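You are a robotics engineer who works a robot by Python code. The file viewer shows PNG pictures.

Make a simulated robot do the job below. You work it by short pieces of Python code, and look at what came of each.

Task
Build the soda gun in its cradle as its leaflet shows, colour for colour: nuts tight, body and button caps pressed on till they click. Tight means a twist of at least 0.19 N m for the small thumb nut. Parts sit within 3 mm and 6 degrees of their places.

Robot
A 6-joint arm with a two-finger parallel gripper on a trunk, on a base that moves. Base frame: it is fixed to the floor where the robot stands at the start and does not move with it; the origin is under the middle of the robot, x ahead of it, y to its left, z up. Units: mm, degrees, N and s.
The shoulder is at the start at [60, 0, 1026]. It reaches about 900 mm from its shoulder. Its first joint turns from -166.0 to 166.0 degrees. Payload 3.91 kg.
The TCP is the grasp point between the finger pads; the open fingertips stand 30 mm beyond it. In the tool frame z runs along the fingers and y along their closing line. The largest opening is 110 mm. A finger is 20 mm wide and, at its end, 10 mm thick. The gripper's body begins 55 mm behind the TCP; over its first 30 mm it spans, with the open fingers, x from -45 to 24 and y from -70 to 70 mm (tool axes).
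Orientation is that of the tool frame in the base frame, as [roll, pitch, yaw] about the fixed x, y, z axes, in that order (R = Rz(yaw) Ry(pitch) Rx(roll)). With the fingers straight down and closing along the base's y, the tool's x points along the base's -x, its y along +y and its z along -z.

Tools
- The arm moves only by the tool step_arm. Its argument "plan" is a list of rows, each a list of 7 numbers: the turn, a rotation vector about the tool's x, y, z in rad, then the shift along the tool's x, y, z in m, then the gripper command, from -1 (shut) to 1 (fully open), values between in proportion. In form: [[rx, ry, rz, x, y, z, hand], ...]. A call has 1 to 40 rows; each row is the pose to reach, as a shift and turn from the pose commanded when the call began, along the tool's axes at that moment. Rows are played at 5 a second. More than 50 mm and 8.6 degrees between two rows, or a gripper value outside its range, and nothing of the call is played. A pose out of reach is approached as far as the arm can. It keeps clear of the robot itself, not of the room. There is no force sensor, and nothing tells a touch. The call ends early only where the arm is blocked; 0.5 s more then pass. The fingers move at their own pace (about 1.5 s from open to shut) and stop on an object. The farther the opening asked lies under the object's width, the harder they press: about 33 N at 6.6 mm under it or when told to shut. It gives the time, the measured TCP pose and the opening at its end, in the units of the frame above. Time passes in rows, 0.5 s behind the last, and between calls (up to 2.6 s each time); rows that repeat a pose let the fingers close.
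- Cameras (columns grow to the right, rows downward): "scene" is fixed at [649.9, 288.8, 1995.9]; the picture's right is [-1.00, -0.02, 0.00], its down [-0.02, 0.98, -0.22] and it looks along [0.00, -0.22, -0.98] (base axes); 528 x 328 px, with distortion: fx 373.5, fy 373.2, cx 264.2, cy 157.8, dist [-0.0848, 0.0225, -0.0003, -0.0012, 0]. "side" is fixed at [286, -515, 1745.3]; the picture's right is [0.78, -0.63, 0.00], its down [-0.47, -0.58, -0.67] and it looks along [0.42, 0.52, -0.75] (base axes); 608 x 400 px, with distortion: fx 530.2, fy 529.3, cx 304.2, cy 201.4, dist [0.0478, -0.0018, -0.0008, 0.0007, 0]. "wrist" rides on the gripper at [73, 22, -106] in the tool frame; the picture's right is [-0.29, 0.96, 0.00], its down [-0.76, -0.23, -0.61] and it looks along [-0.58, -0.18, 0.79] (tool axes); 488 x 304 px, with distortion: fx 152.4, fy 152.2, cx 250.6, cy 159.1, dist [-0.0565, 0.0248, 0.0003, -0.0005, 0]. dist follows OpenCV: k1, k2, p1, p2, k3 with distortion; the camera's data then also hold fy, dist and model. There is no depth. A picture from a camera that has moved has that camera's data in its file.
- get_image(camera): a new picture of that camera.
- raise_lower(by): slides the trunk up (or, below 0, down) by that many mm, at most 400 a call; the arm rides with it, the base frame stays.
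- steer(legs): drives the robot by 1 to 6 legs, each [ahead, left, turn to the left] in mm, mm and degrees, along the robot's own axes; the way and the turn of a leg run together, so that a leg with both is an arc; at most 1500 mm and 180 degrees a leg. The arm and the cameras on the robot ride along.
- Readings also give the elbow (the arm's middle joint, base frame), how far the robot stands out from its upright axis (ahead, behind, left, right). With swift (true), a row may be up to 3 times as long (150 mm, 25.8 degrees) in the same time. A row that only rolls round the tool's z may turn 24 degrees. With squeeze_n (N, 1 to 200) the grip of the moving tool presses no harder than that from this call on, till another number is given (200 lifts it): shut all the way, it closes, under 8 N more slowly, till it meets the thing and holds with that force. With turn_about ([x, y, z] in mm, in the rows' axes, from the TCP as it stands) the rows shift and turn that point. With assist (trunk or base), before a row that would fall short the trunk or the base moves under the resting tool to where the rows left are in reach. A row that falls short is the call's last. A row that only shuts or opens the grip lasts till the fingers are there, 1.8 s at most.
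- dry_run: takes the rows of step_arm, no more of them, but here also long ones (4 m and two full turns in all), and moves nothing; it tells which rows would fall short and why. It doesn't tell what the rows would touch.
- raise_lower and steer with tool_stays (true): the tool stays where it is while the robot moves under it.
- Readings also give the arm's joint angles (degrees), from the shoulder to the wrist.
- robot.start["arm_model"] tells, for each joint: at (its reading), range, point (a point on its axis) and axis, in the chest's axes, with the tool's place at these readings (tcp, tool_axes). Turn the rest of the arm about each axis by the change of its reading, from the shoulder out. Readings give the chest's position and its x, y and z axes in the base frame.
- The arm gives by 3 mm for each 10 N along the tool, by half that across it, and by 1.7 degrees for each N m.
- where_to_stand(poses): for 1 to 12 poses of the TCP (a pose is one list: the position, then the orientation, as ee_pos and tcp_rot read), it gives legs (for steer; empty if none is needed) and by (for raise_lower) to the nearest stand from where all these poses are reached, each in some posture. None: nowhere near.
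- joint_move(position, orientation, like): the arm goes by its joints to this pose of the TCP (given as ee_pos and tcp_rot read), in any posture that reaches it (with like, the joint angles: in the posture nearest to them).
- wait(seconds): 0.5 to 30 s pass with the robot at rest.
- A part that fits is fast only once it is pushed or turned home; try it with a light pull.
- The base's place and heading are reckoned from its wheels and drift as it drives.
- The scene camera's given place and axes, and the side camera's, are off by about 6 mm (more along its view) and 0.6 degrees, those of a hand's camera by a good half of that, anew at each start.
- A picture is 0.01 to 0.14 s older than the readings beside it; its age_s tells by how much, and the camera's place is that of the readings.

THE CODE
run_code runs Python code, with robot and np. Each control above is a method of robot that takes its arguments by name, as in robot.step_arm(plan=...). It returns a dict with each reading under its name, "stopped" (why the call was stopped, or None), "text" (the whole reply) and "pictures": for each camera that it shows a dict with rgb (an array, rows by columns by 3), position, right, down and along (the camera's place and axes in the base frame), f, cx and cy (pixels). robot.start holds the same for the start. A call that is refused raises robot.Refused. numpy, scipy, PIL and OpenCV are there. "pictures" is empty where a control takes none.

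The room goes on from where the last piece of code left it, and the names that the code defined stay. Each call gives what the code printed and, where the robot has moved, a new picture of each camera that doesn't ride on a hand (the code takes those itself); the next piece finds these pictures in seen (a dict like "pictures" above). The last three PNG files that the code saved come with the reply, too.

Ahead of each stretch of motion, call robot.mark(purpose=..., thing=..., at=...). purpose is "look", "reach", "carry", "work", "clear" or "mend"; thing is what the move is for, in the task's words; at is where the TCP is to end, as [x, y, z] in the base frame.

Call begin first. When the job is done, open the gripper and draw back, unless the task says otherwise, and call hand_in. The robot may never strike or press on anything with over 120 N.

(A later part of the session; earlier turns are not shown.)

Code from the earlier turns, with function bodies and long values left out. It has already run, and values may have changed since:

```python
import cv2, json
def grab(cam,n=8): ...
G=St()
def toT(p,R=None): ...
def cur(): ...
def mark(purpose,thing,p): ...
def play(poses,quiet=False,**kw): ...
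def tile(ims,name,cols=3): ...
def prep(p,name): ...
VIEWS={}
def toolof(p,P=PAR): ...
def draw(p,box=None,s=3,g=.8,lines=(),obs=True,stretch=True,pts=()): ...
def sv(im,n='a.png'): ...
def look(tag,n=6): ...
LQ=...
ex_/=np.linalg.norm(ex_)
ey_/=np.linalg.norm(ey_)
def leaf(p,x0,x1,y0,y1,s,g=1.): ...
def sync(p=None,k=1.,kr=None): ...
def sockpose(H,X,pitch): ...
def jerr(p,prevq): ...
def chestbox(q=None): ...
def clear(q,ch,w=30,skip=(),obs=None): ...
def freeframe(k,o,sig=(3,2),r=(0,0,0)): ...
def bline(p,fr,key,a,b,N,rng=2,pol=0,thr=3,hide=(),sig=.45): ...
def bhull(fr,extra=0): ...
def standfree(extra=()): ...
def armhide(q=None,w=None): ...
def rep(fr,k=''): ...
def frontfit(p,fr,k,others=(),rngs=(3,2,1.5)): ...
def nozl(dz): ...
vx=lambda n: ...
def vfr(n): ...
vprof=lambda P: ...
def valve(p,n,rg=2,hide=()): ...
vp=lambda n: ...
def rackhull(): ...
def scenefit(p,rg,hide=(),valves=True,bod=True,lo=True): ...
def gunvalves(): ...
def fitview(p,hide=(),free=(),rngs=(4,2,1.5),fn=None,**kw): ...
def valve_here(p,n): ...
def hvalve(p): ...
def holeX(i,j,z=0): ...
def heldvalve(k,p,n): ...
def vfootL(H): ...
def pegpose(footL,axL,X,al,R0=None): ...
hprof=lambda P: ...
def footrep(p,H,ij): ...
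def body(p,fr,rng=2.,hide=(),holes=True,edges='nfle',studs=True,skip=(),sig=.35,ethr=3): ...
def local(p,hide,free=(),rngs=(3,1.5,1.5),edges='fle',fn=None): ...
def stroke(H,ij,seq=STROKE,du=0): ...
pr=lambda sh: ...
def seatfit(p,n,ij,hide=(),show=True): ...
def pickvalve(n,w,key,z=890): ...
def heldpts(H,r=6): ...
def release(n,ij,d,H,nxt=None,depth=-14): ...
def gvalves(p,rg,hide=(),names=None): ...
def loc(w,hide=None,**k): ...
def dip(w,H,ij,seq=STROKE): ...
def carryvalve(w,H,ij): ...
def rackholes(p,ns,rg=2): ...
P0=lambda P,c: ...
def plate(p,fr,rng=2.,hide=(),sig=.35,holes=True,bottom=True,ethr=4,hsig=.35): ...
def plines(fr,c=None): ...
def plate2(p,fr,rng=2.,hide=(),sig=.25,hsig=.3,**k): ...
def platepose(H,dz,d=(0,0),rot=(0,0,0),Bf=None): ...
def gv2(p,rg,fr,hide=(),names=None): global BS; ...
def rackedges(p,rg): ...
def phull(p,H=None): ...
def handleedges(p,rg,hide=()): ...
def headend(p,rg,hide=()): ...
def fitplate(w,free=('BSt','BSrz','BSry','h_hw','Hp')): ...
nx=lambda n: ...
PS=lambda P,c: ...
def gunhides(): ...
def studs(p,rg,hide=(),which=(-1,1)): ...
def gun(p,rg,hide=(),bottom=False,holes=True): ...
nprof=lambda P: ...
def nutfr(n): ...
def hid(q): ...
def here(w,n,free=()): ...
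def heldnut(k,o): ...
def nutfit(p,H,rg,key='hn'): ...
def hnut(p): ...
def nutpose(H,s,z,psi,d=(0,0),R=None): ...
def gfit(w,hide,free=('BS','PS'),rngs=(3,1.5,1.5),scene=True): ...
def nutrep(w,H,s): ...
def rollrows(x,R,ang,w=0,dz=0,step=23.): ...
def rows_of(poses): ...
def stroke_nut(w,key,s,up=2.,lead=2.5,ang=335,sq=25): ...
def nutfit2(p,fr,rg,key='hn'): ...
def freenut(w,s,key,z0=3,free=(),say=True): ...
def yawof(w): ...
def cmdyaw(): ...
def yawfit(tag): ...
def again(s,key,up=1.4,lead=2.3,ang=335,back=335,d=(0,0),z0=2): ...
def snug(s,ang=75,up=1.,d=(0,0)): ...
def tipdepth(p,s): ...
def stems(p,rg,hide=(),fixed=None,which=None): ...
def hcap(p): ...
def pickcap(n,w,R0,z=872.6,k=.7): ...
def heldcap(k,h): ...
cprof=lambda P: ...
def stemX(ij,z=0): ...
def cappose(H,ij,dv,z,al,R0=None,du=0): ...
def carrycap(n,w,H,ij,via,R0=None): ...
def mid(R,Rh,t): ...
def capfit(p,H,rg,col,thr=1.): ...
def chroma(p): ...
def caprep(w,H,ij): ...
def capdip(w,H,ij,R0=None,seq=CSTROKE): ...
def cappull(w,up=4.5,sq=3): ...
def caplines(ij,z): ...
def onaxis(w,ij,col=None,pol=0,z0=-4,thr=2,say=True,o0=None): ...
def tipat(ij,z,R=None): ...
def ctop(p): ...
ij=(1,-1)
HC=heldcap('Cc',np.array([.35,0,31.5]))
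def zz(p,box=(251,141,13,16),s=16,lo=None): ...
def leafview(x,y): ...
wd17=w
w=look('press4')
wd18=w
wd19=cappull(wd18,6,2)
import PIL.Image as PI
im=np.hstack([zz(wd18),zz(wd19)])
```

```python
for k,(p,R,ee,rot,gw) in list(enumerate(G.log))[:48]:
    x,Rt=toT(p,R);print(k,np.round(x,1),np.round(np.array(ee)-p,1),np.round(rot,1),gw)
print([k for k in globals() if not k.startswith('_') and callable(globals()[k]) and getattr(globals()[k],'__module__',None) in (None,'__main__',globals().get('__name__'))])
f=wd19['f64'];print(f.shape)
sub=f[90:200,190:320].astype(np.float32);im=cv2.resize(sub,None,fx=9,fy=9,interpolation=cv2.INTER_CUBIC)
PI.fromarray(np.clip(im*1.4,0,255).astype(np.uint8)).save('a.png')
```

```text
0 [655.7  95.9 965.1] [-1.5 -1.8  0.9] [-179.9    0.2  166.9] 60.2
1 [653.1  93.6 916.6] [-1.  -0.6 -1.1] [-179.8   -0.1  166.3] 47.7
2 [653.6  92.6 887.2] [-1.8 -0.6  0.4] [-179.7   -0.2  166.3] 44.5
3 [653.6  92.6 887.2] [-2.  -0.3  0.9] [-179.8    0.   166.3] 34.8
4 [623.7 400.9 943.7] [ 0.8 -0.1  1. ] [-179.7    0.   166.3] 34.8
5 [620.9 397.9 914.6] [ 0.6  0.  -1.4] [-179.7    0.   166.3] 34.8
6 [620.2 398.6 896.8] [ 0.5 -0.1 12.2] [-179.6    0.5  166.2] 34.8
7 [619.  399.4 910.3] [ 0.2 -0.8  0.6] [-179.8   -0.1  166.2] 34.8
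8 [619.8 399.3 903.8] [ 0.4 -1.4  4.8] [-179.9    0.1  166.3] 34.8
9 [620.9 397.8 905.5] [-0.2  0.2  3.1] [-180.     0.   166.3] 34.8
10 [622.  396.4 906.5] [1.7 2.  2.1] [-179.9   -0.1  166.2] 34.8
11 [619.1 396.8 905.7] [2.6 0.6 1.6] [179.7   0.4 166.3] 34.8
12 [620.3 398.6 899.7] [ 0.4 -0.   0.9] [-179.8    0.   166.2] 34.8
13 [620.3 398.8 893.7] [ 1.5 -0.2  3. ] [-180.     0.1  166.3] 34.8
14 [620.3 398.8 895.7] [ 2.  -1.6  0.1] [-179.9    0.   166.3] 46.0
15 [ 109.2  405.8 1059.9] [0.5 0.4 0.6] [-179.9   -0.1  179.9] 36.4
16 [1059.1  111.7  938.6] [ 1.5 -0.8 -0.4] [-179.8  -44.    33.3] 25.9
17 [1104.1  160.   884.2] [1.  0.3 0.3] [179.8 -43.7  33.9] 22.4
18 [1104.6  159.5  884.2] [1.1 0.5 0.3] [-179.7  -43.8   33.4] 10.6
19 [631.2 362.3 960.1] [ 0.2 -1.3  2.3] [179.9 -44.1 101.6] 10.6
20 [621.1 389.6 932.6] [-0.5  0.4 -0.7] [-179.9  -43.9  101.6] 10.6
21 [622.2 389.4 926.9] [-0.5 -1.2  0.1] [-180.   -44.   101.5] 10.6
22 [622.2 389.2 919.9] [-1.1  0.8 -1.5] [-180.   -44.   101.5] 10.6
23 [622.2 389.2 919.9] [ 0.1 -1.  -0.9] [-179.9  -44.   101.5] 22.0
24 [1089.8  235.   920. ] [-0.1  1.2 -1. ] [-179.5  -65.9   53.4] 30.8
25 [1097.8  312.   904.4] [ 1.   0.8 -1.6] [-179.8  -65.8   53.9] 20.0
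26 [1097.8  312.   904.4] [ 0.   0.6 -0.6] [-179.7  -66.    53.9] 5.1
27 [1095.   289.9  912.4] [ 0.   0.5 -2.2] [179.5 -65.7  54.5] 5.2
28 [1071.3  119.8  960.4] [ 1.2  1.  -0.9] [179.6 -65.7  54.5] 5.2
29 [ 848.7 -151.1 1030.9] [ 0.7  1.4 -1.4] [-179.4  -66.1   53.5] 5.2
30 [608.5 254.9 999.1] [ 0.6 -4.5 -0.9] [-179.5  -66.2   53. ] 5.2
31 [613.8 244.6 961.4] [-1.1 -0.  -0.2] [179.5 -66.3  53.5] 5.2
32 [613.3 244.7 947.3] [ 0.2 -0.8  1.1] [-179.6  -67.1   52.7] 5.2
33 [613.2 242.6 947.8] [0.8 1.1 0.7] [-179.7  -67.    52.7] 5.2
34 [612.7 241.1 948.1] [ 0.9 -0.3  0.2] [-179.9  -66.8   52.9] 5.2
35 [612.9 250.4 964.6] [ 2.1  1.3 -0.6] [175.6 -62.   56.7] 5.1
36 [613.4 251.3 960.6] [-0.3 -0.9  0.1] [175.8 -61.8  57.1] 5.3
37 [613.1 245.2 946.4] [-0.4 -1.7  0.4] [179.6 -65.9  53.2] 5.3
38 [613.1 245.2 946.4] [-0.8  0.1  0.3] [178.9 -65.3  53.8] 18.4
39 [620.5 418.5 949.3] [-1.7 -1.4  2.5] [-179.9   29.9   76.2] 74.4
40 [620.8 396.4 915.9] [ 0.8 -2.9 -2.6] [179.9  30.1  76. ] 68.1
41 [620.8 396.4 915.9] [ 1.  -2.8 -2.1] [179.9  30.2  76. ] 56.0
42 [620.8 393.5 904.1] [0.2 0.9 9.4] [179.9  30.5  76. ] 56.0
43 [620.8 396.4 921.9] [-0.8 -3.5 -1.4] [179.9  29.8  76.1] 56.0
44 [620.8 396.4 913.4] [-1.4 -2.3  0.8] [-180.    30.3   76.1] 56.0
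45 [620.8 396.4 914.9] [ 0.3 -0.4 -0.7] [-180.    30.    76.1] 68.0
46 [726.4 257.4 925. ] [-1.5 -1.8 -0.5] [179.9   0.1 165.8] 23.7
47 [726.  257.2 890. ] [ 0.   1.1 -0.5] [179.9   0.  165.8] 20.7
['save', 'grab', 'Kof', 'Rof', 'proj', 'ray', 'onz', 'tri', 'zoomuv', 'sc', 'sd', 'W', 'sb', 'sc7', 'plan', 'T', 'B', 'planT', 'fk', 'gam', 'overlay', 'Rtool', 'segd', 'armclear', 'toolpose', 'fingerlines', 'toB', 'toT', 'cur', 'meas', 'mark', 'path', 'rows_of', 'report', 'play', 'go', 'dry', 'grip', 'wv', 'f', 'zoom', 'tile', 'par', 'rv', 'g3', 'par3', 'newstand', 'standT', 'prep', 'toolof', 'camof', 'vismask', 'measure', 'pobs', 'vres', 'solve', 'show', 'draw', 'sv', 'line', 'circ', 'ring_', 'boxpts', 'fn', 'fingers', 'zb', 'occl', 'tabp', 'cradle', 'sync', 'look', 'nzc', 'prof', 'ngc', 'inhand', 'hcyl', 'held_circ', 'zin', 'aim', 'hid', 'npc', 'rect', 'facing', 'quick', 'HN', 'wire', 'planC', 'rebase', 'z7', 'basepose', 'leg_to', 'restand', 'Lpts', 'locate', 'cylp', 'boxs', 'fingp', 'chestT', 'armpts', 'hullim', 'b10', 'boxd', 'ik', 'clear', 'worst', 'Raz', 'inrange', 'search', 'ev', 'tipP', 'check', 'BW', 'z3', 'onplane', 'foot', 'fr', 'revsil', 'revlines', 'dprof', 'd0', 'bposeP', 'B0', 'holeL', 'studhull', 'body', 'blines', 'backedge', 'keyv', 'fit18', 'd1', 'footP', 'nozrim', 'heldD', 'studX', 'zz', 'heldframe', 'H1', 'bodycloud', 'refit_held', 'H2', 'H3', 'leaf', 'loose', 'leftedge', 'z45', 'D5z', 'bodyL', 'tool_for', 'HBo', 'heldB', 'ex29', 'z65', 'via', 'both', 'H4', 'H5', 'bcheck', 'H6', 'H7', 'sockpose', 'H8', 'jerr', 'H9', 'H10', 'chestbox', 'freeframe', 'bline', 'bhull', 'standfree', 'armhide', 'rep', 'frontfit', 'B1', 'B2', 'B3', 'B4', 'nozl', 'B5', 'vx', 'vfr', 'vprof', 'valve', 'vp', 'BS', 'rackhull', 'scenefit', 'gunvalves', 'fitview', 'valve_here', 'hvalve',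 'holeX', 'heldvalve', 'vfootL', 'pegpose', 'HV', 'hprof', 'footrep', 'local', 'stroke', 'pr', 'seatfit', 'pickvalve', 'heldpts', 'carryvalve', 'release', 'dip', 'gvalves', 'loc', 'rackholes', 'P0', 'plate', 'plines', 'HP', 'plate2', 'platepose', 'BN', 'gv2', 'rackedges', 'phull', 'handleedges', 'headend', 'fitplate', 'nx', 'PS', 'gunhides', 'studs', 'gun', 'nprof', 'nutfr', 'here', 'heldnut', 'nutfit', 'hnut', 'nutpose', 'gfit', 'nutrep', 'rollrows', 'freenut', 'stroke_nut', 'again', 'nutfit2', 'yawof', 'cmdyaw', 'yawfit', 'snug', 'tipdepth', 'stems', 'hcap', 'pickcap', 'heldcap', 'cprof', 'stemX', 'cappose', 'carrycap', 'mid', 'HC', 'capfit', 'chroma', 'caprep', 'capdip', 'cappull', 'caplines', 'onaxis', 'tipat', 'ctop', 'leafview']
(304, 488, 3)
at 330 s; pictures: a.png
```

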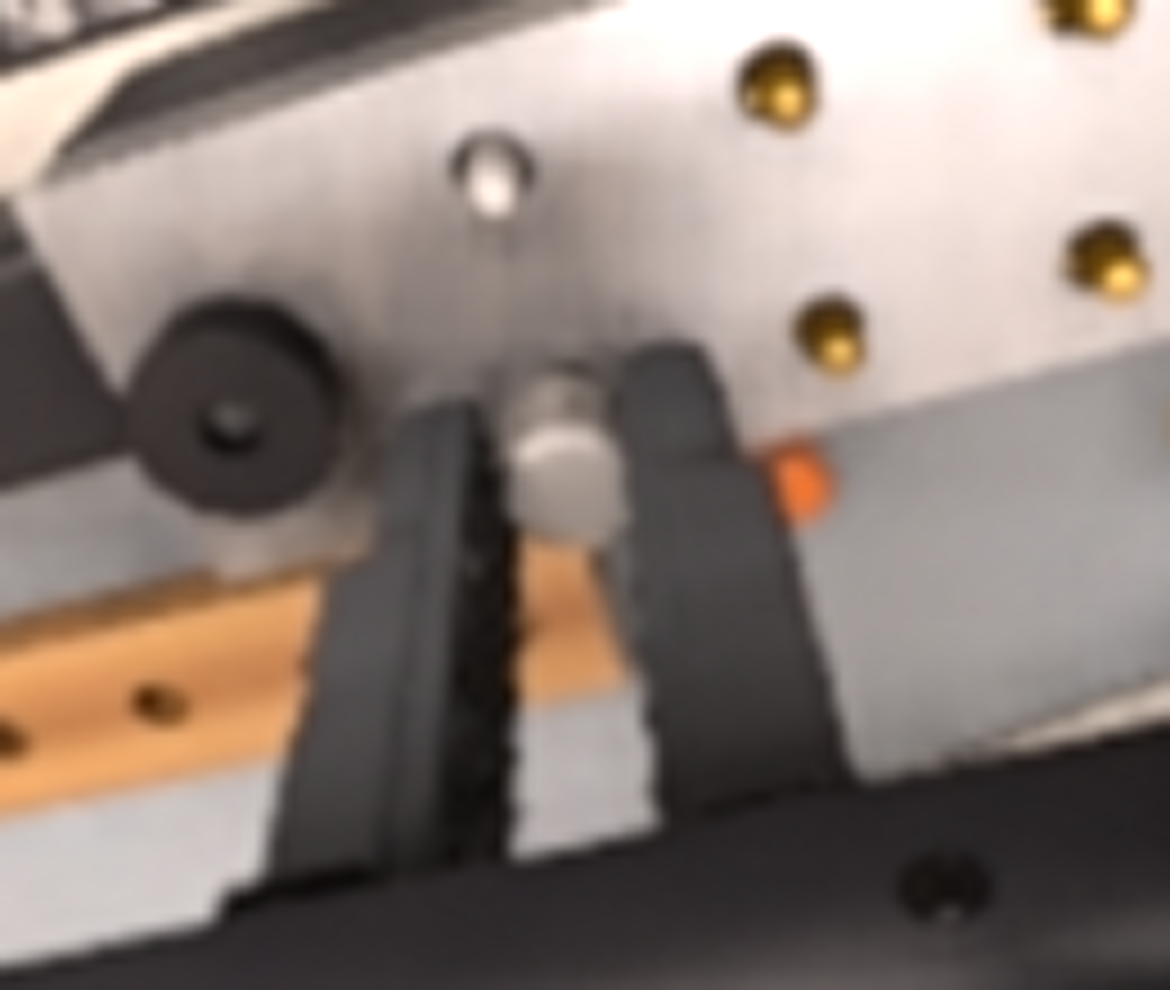

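```python
sync(wd19,k=[.6,.6,1.],kr=.3)
caprep(wd19,HC,ij)
p0,R0_=cappose(HC,ij,0,-5.5,0,du=0)
mark('work','white button cap',p0)
rows=[(*cappose(HC,ij,0,1.0,0),0),(*cappose(HC,ij,0,-1.5,0),0),(*cappose(HC,ij,0,-4,0),0),(p0,R0_,0)]
N=33
for k in range(1,N+1):
    r=2.6*k/N;a=2*np.pi*(k-N)/11
    rows.append((p0+[r*np.cos(a),r*np.sin(a),0],R0_,0))
play(rows,squeeze_n=200)
wd20=look('cap spiral');gfit(wd20,hcap);caprep(wd20,HC,ij)
print('true-cmd',(toolof(wd20)[0]-cur()[0]).round(2))
PI.fromarray(np.hstack([zz(wd18),zz(wd19),zz(wd20)])).save('a.png')
```

```text
true-cmd [0.48, -0.38, -0.44] rot [-0.14, -0.08, 0.1]
cap base - stem top [0.41, -0.42, 1.11] cmd deficit 0.0
t 337.4 meas [638.6 298.1 968.3] err [-1.   2.1  1.1] rot [0.0, 0.3, -0.04] w 14.5 q [13, 27, 0, 125, 0, 28, 1] 
w136 res 0.17 dt [-0.67, -1.58, 0.09] dr [-0.0, -0.03, 0.04] BS [621.42, 327.83, 917.86] [0.17, 0.44, -0.02] PS [np.float64(0.11), np.float64(0.04), np.float64(0.07)]
cap base - stem top [0.9, 0.17, -4.12] cmd deficit 1.38
true-cmd [-1.5  0.1  1.4]
at 337 s; pictures: scene, side, a.png
```

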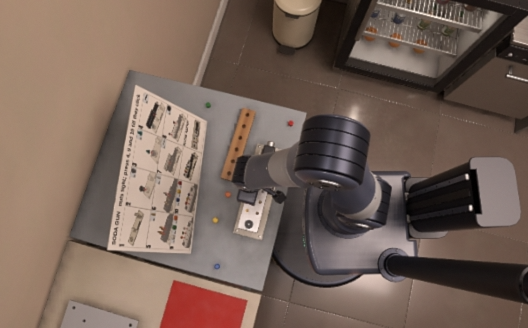

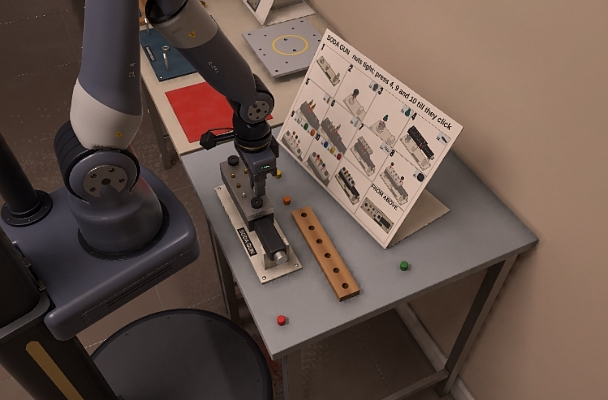

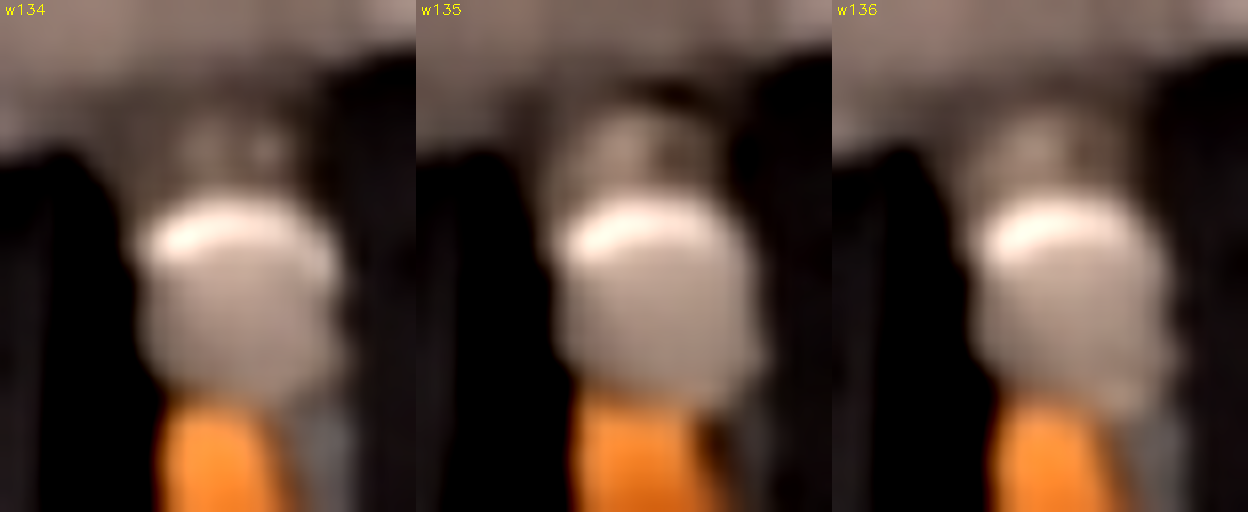

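```python
def crop(p,box,s,g=1.5):
    x0,y0,x1,y1=box;sub=p['f64'][y0:y1,x0:x1].astype(np.float32)
    im=cv2.resize(sub,None,fx=s,fy=s,interpolation=cv2.INTER_CUBIC)
    im=np.ascontiguousarray((255*np.clip(im*g/255,0,1)**.8).astype(np.uint8));cv2.putText(im,p['name']+' '+str(p.get('tag','')),(4,14),0,.5,(255,255,0),1);return im
ims=[crop(VIEWS[k],(150,60,350,240),3) for k in ('w36','w37','w38','w39','w40','w41')]
PI.fromarray(np.vstack([np.hstack(ims[:3]),np.hstack(ims[3:])])).save('a.png')
print([k for k in VIEWS if k[0] in 'DS'])
```

```text
['S0', 'D0', 'S2', 'D2', 'S3', 'S4', 'D4', 'D1', 'S1', 'D5', 'S5', 'D6', 'D7', 'S7', 'D8', 'D9', 'S9', 'S10', 'S11', 'S132', 'S133', 'S134', 'S135', 'S136', 'D10', 'S12', 'D11', 'S13', 'D12', 'D60', 'D61', 'D62', 'D63', 'D64', 'D65', 'S65', 'D66', 'D67', 'D68', 'D69', 'D70', 'D71', 'D72', 'D73', 'D74', 'D75']
at 337 s; pictures: a.png
```

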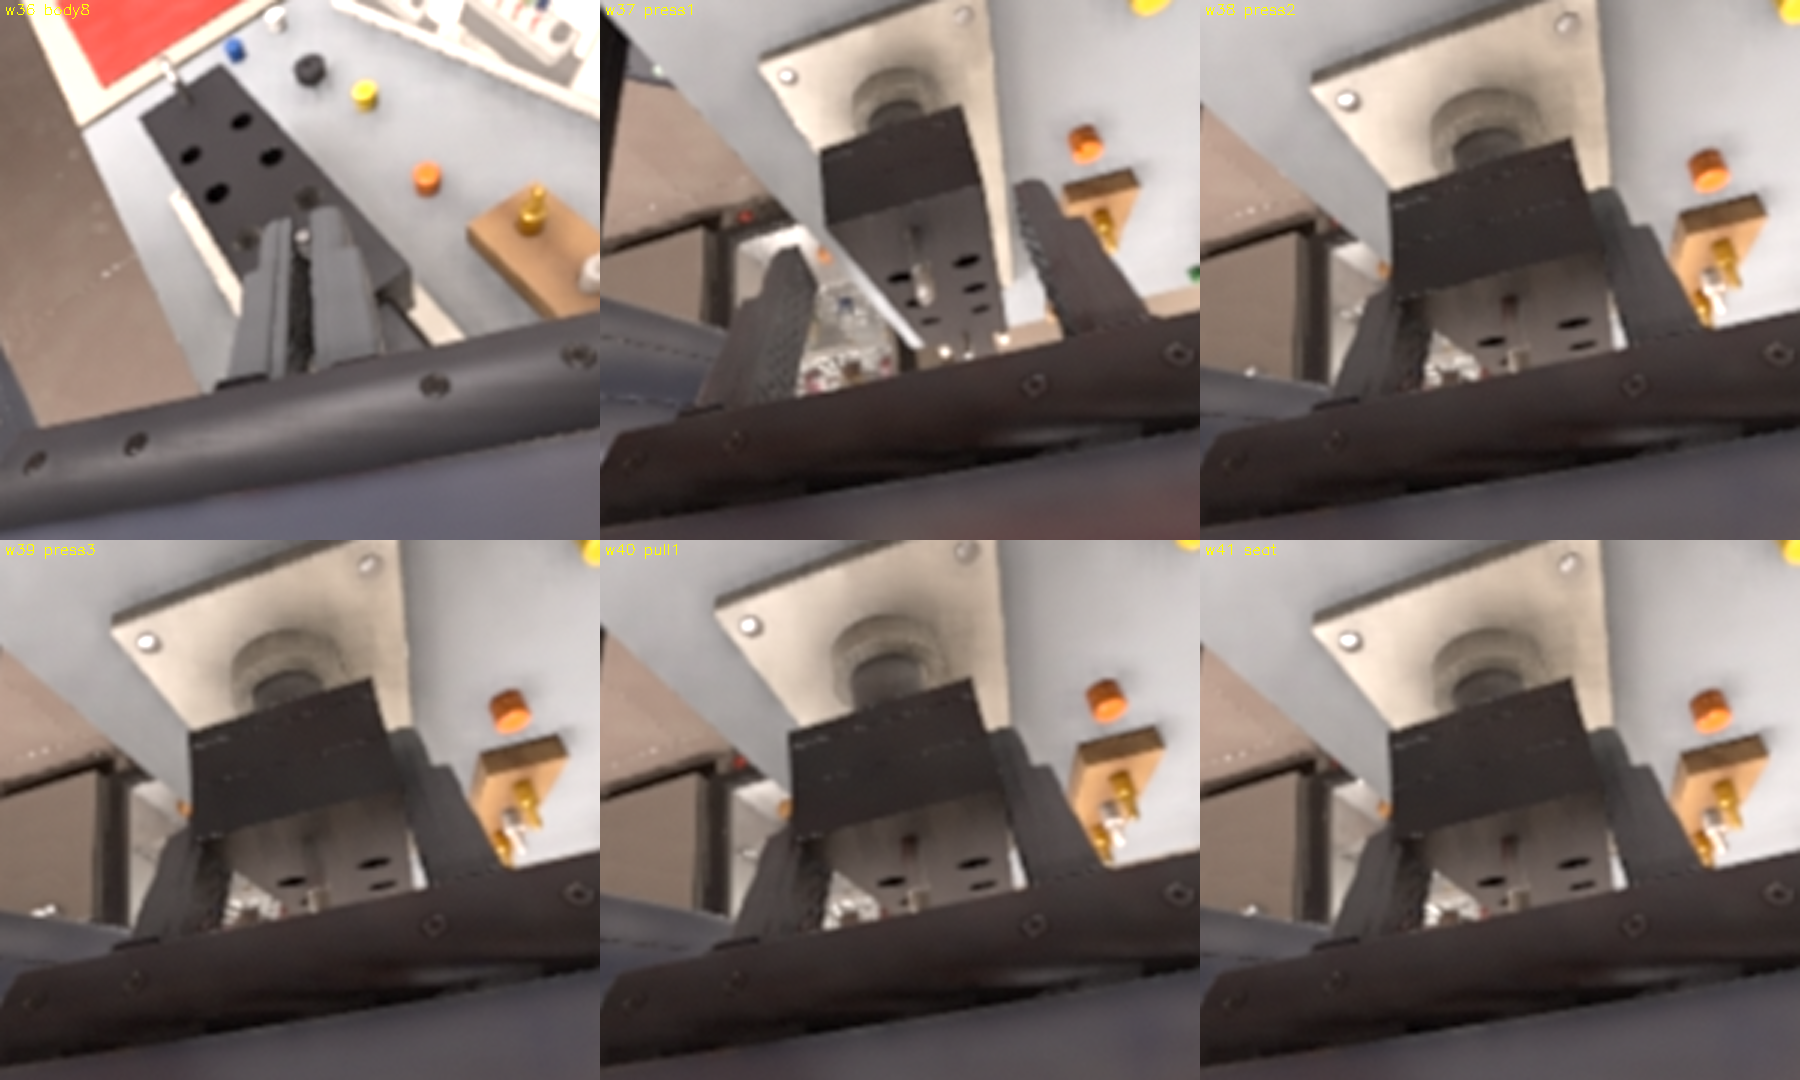

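```python
def cropc(p,box,s,lo,hi):
    x0,y0,x1,y1=box;sub=p['f64'][y0:y1,x0:x1].astype(np.float32)
    im=cv2.resize(sub,None,fx=s,fy=s,interpolation=cv2.INTER_CUBIC)
    im=np.ascontiguousarray(np.clip((im-lo)/(hi-lo)*255,0,255).astype(np.uint8));cv2.putText(im,p['name']+' '+str(p.get('tag','')),(4,14),0,.5,(255,255,0),1);return im
ims=[cropc(VIEWS[k],(222,82,272,124),12,10,90) for k in ('w38','w39','w40','w41')]
PI.fromarray(np.vstack([np.hstack(ims[:2]),np.hstack(ims[2:])])).save('a.png')
for k in ('w38','w39','w40','w41'):
    f=VIEWS[k]['f64'].mean(-1);print(k,toolof(VIEWS[k])[0].round(1),np.round([f[y,244+int(round((y-100)*.25)):246+int(round((y-100)*.25))].mean() for y in range(92,116)]).astype(int).tolist())
```

```text
w38 [621.9 394.5 914.4] [55, 57, 60, 63, 65, 67, 63, 59, 57, 54, 44, 31, 31, 35, 40, 40, 37, 35, 35, 34, 31, 27, 23, 23]
w39 [621.6 394.5 913.1] [51, 54, 57, 58, 59, 62, 65, 64, 61, 59, 56, 39, 28, 32, 38, 39, 37, 35, 34, 33, 30, 26, 21, 21]
w40 [621.  392.5 920.2] [61, 61, 55, 50, 50, 43, 29, 27, 32, 36, 38, 41, 40, 40, 40, 39, 35, 33, 32, 32, 28, 24, 22, 22]
w41 [621.2 394.7 913.9] [52, 55, 57, 61, 63, 66, 64, 57, 52, 49, 42, 30, 30, 34, 40, 39, 36, 34, 34, 34, 32, 28, 22, 22]
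at 337 s; pictures: a.png
```

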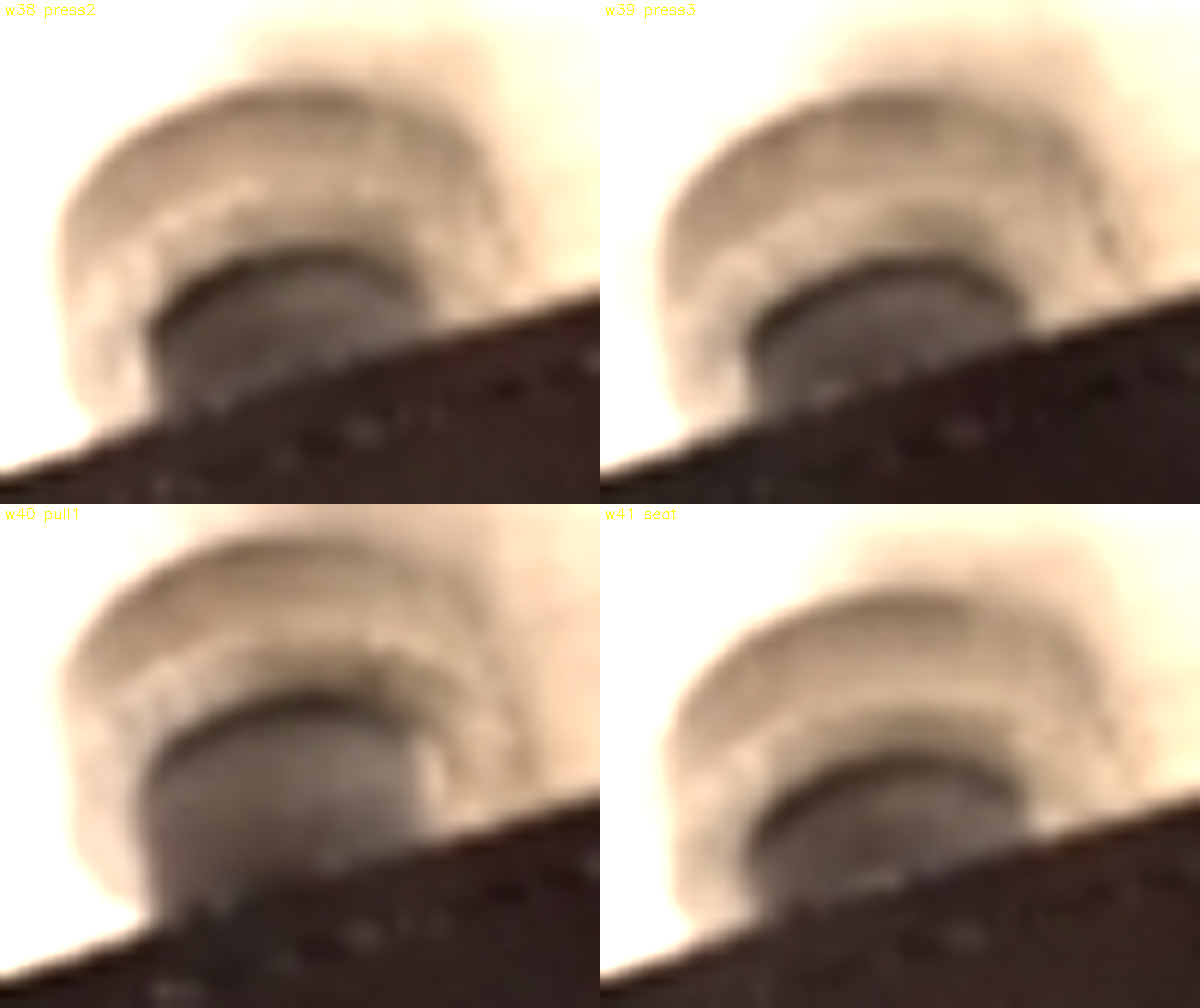

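```python
a=draw(VIEWS['w40'],(247,105,32,24),12,lines=nozl(0),obs=False)
b=draw(VIEWS['w40'],(247,105,32,24),12,lines=nozl(6),obs=False)
c=draw(VIEWS['w39'],(247,105,32,24),12,lines=nozl(0),obs=False)
d=draw(VIEWS['w37'],(247,105,32,24),12,lines=nozl(0),obs=False)
PI.fromarray(np.vstack([np.hstack([a,b]),np.hstack([c,d])])).save('a.png')
e=[draw(VIEWS[k],([621,389,870],40,30),8,obs=False) for k in ('w13','w14','w31','w32')]
PI.fromarray(np.vstack([np.hstack(e[:2]),np.hstack(e[2:])])).save('b.png') if len({x.shape for x in e})==1 else print([x.shape for x in e])
```

```text
at 337 s; pictures: a.png, b.png
```

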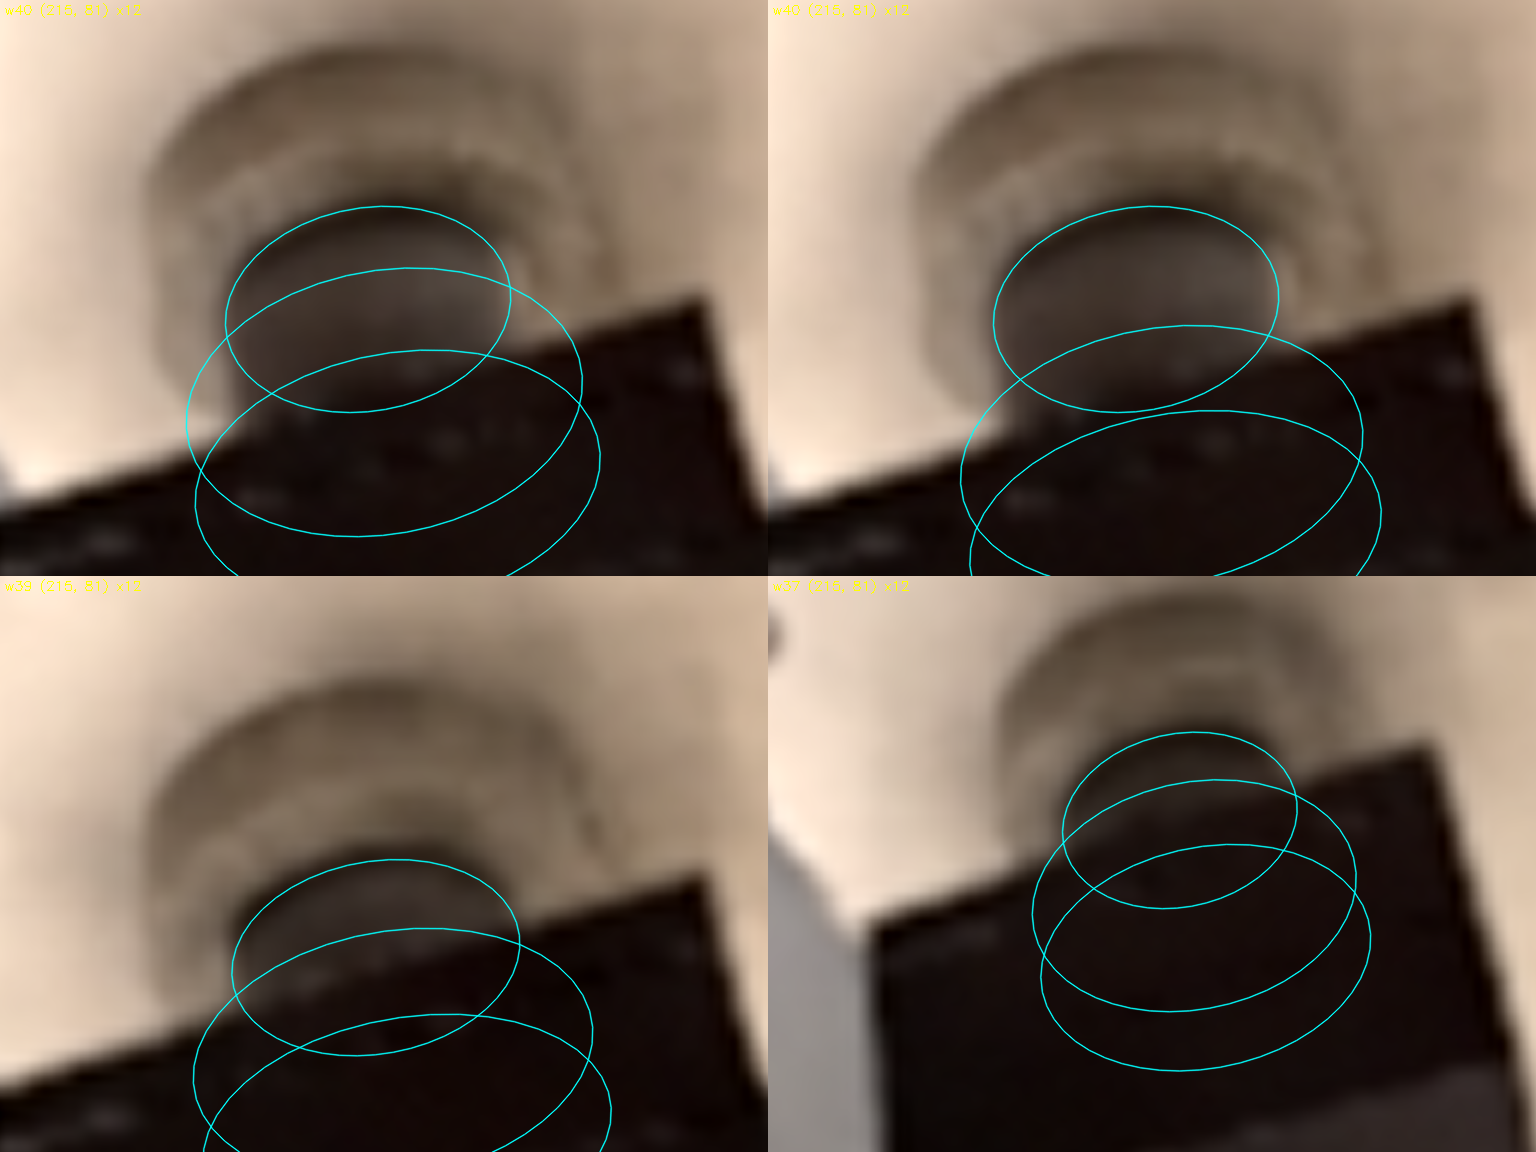

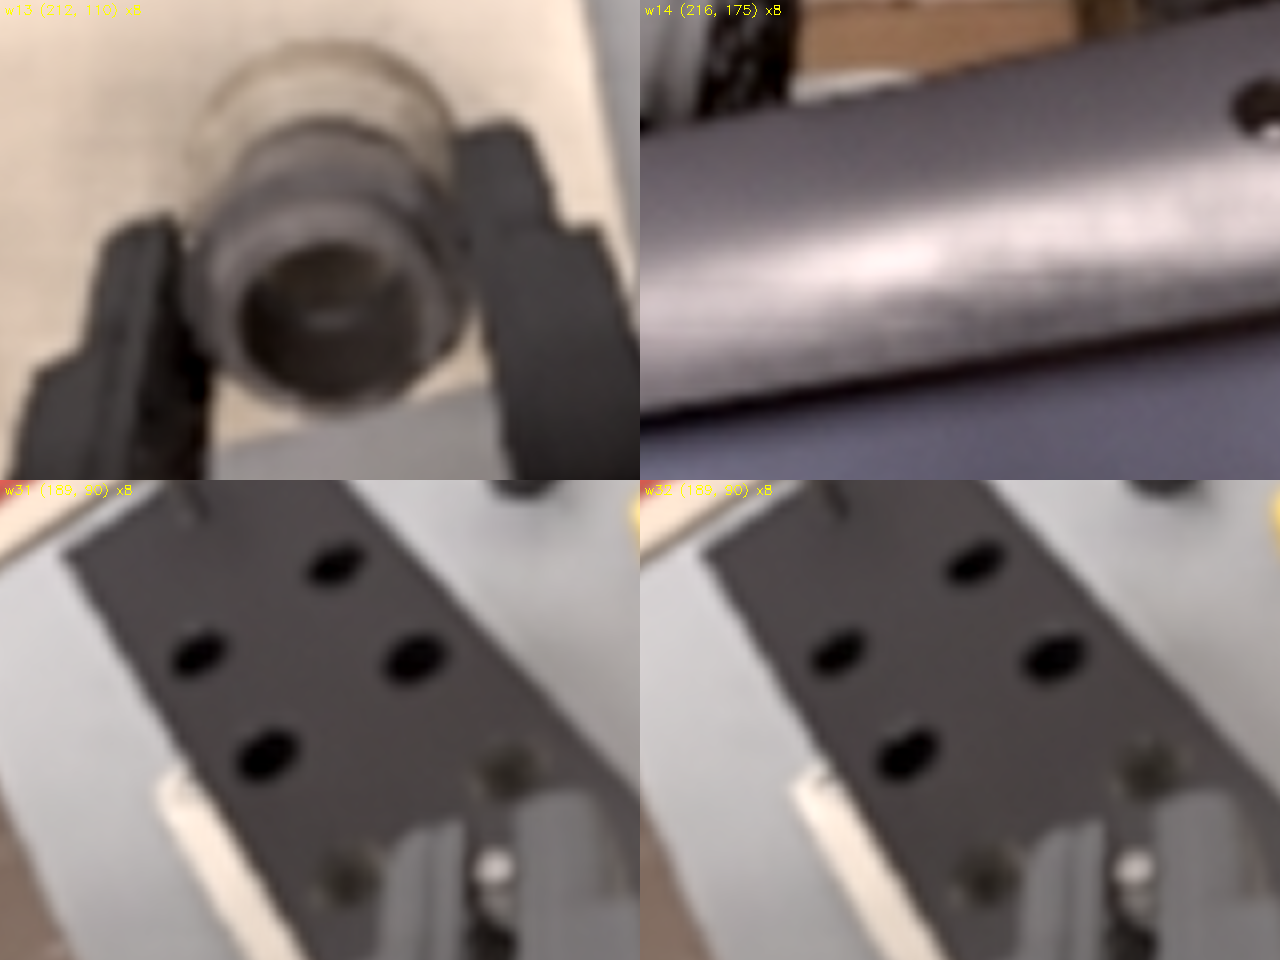

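```python
print(LQ,ex_,ey_)
Wd=np.linalg.norm(LQ[1]-LQ[0]);Hd=np.linalg.norm(LQ[3]-LQ[0]);print(Wd,Hd)
for x,y in ((55,250),(160,250),(270,250),(380,250),(380,160),(380,70)): print((x,y),leafview(x,y)[:5])
Dn=prep(grab('side',16),'D76')
PI.fromarray(leaf(Dn,0,Wd,0,Hd,3.5)).save('a.png')
```

```text
[[ 920.   545.4 1107.3]
 [ 990.5  132.6 1106.3]
 [ 843.8  106.3  845.8]
 [ 772.4  522.6  846. ]] [ 0.2 -1.  -0. ] [-0.5 -0.1 -0.9]
418.83660471822805 300.9372005050295
(55, 250) [(np.float64(1.62), 'w22'), (np.float64(1.51), 'w21'), (np.float64(1.07), 'w42'), (np.float64(1.02), 'w20'), (np.float64(0.96), 'w99')]
(160, 250) [(np.float64(1.68), 'w21'), (np.float64(1.64), 'w99'), (np.float64(1.5), 'w98'), (np.float64(1.47), 'w39'), (np.float64(1.46), 'w41')]
(270, 250) [(np.float64(1.16), 'w75'), (np.float64(1.15), 'w74'), (np.float64(1.1), 'w57'), (np.float64(1.04), 'w73'), (np.float64(1.04), 'w28')]
(380, 250) [(np.float64(0.54), 'w97'), (np.float64(0.47), 'w96'), (np.float64(0.44), 'w85'), (np.float64(0.38), 'w27'), (np.float64(0.33), 'w41')]
(380, 160) [(np.float64(0.91), 'w17'), (np.float64(0.64), 'w27'), (np.float64(0.43), 'w41'), (np.float64(0.43), 'w40'), (np.float64(0.43), 'w39')]
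(380, 70) [(np.float64(0.53), 'w37')]
at 337 s; pictures: a.png
```

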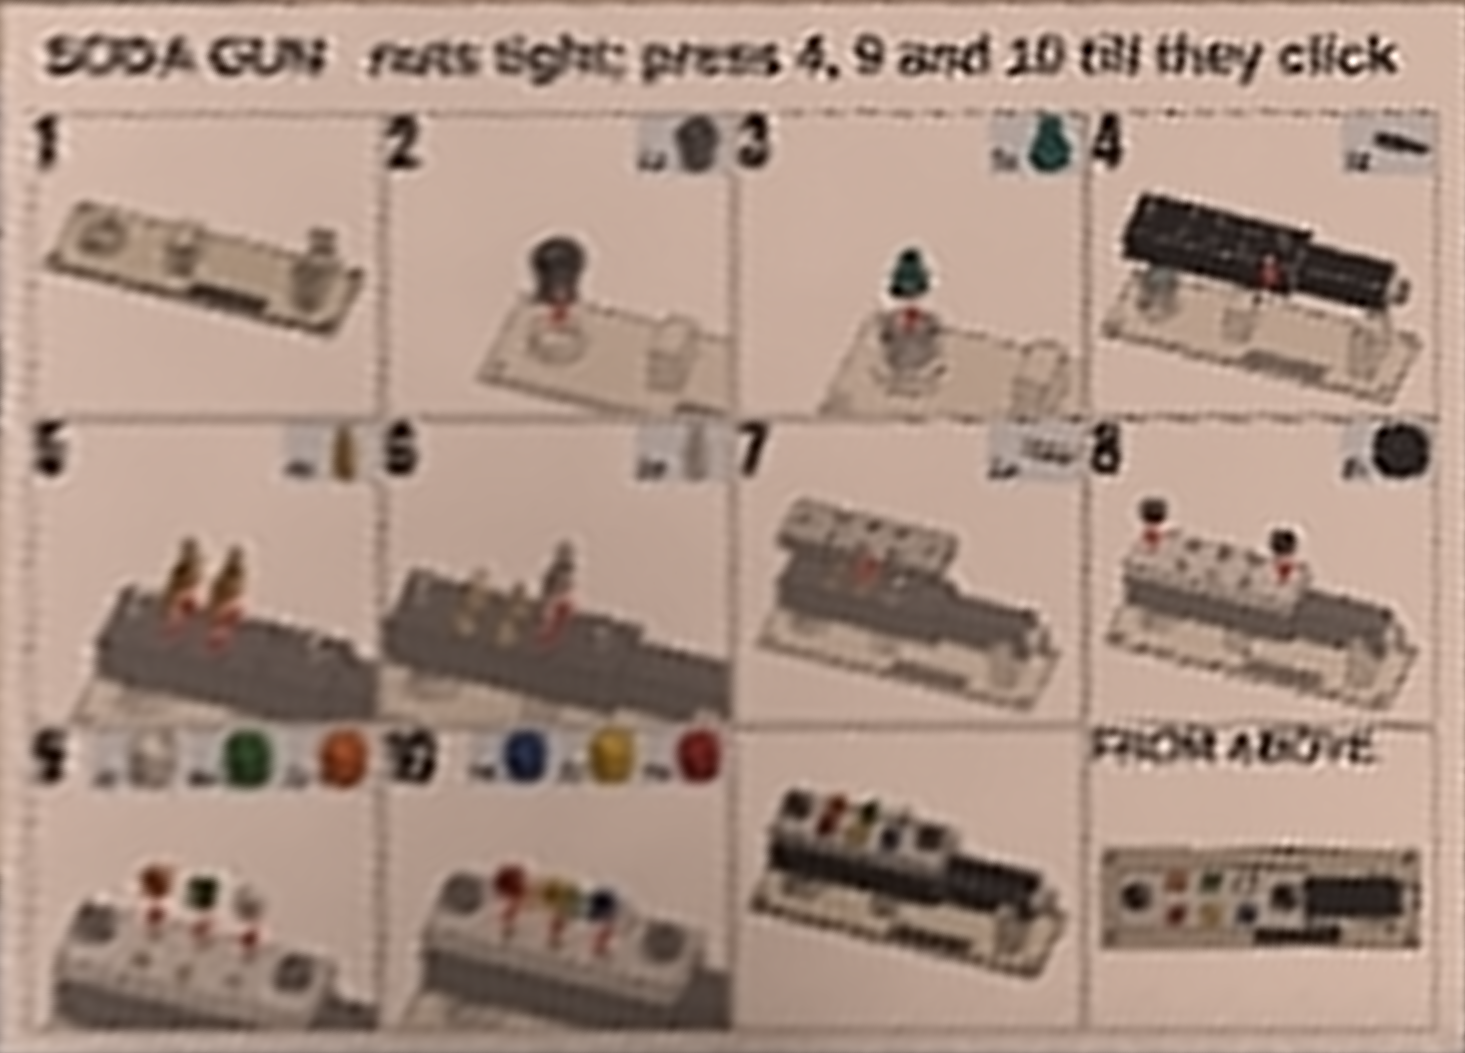

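```python
a=leaf(VIEWS['w22'],5,110,205,298,8);b=leaf(VIEWS['w99'],108,213,205,298,8);c=leaf(VIEWS['w21'],108,213,205,298,8);d=leaf(VIEWS['w75'],208,313,205,298,8)
PI.fromarray(np.vstack([np.hstack([a,b]),np.hstack([c,d])])).save('a.png')
```

```text
at 337 s; pictures: a.png
```

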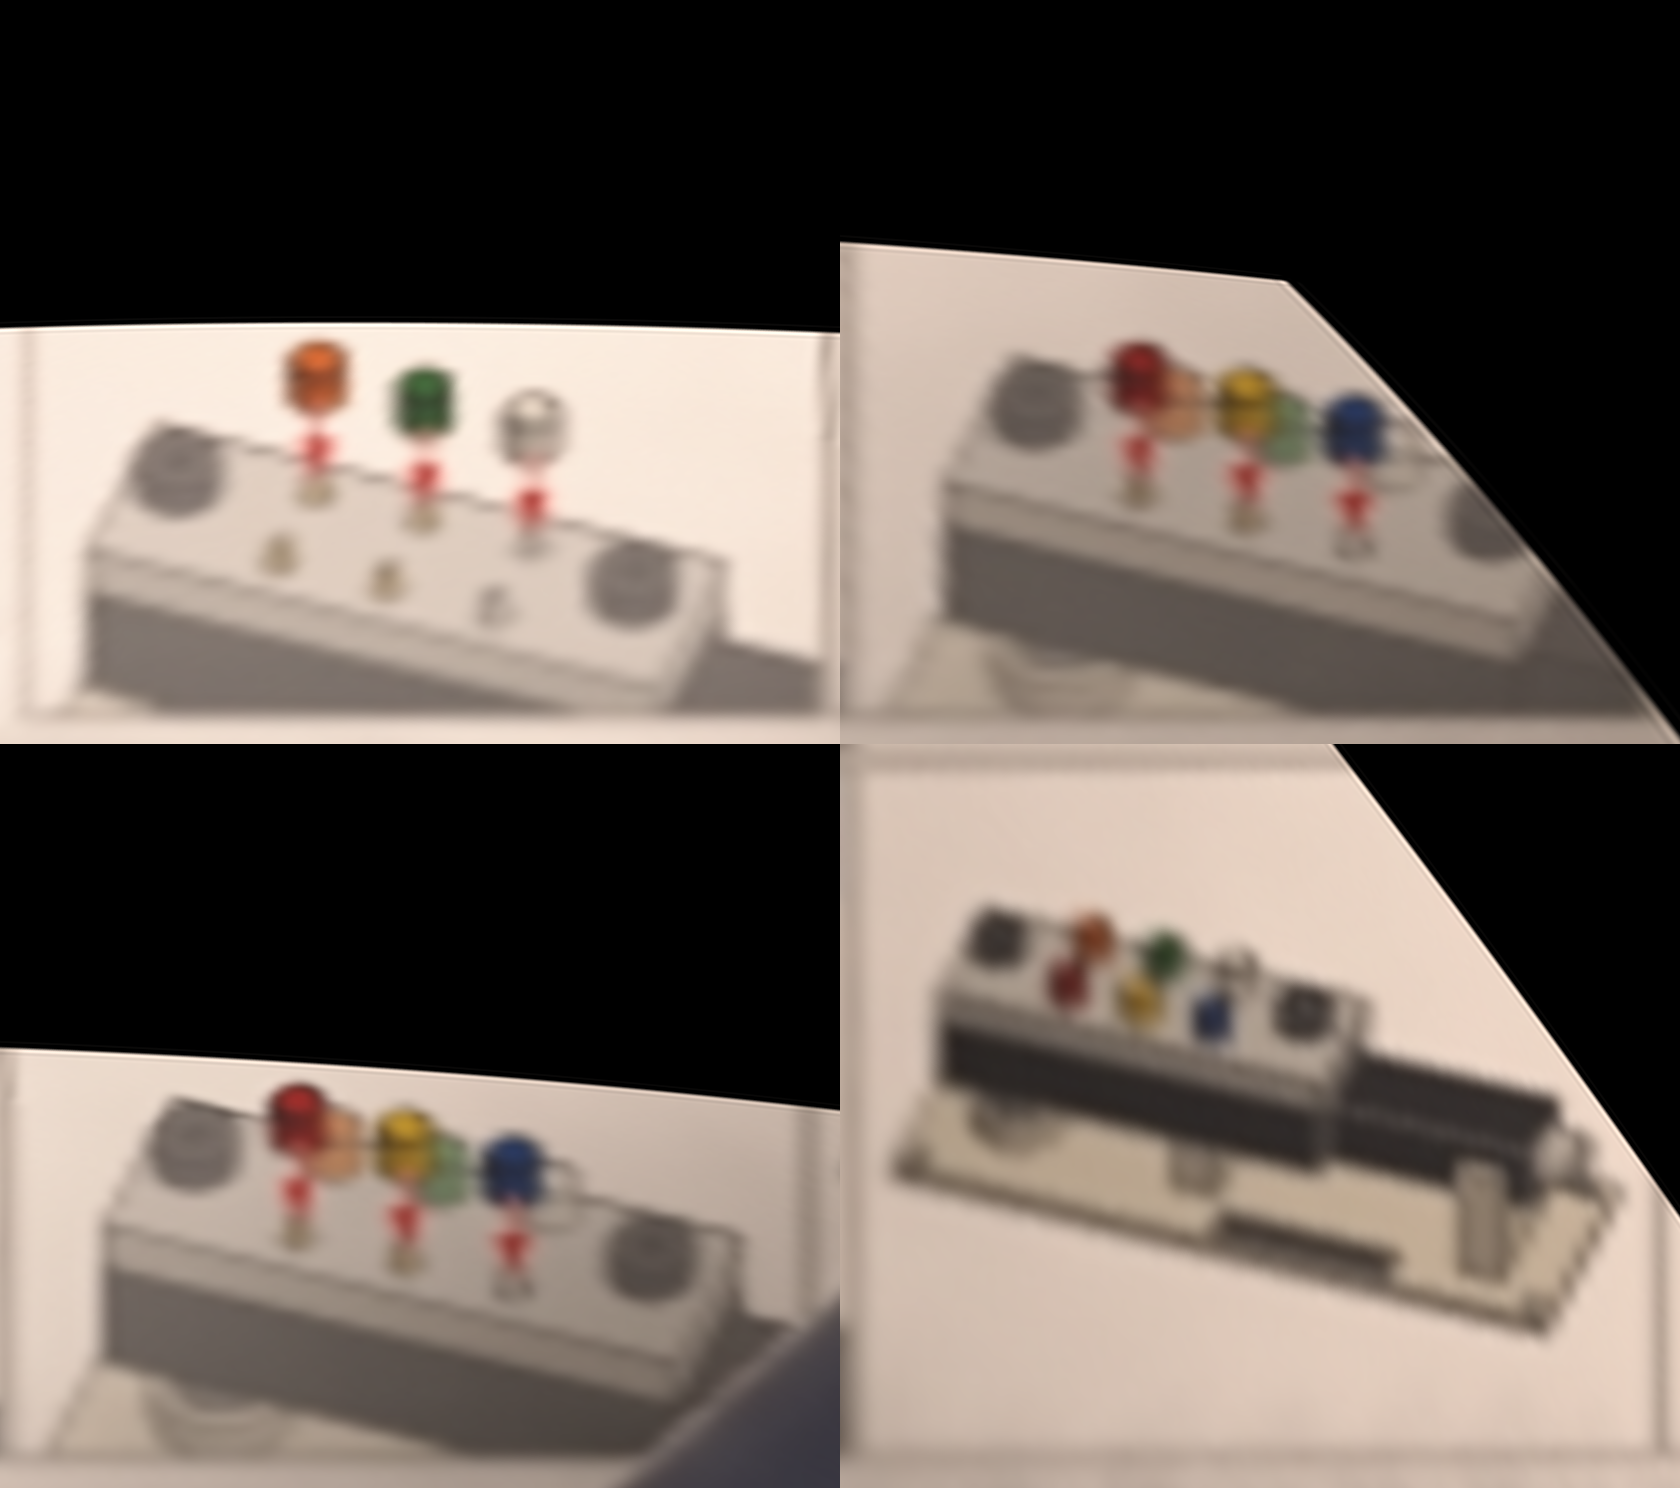

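```python
ims=[draw(VIEWS[k],(stemX(ij,3),18,18),18,obs=False) for k in ('w116','w119','w120')]
ims2=[draw(VIEWS[k],(stemX(ij,3),18,18),18,obs=False,lines=caplines(ij,-4.1)) for k in ('w116','w119','w120')]
PI.fromarray(np.vstack([np.hstack(ims),np.hstack(ims2)])).save('a.png')
```

```text
at 337 s; pictures: a.png
```

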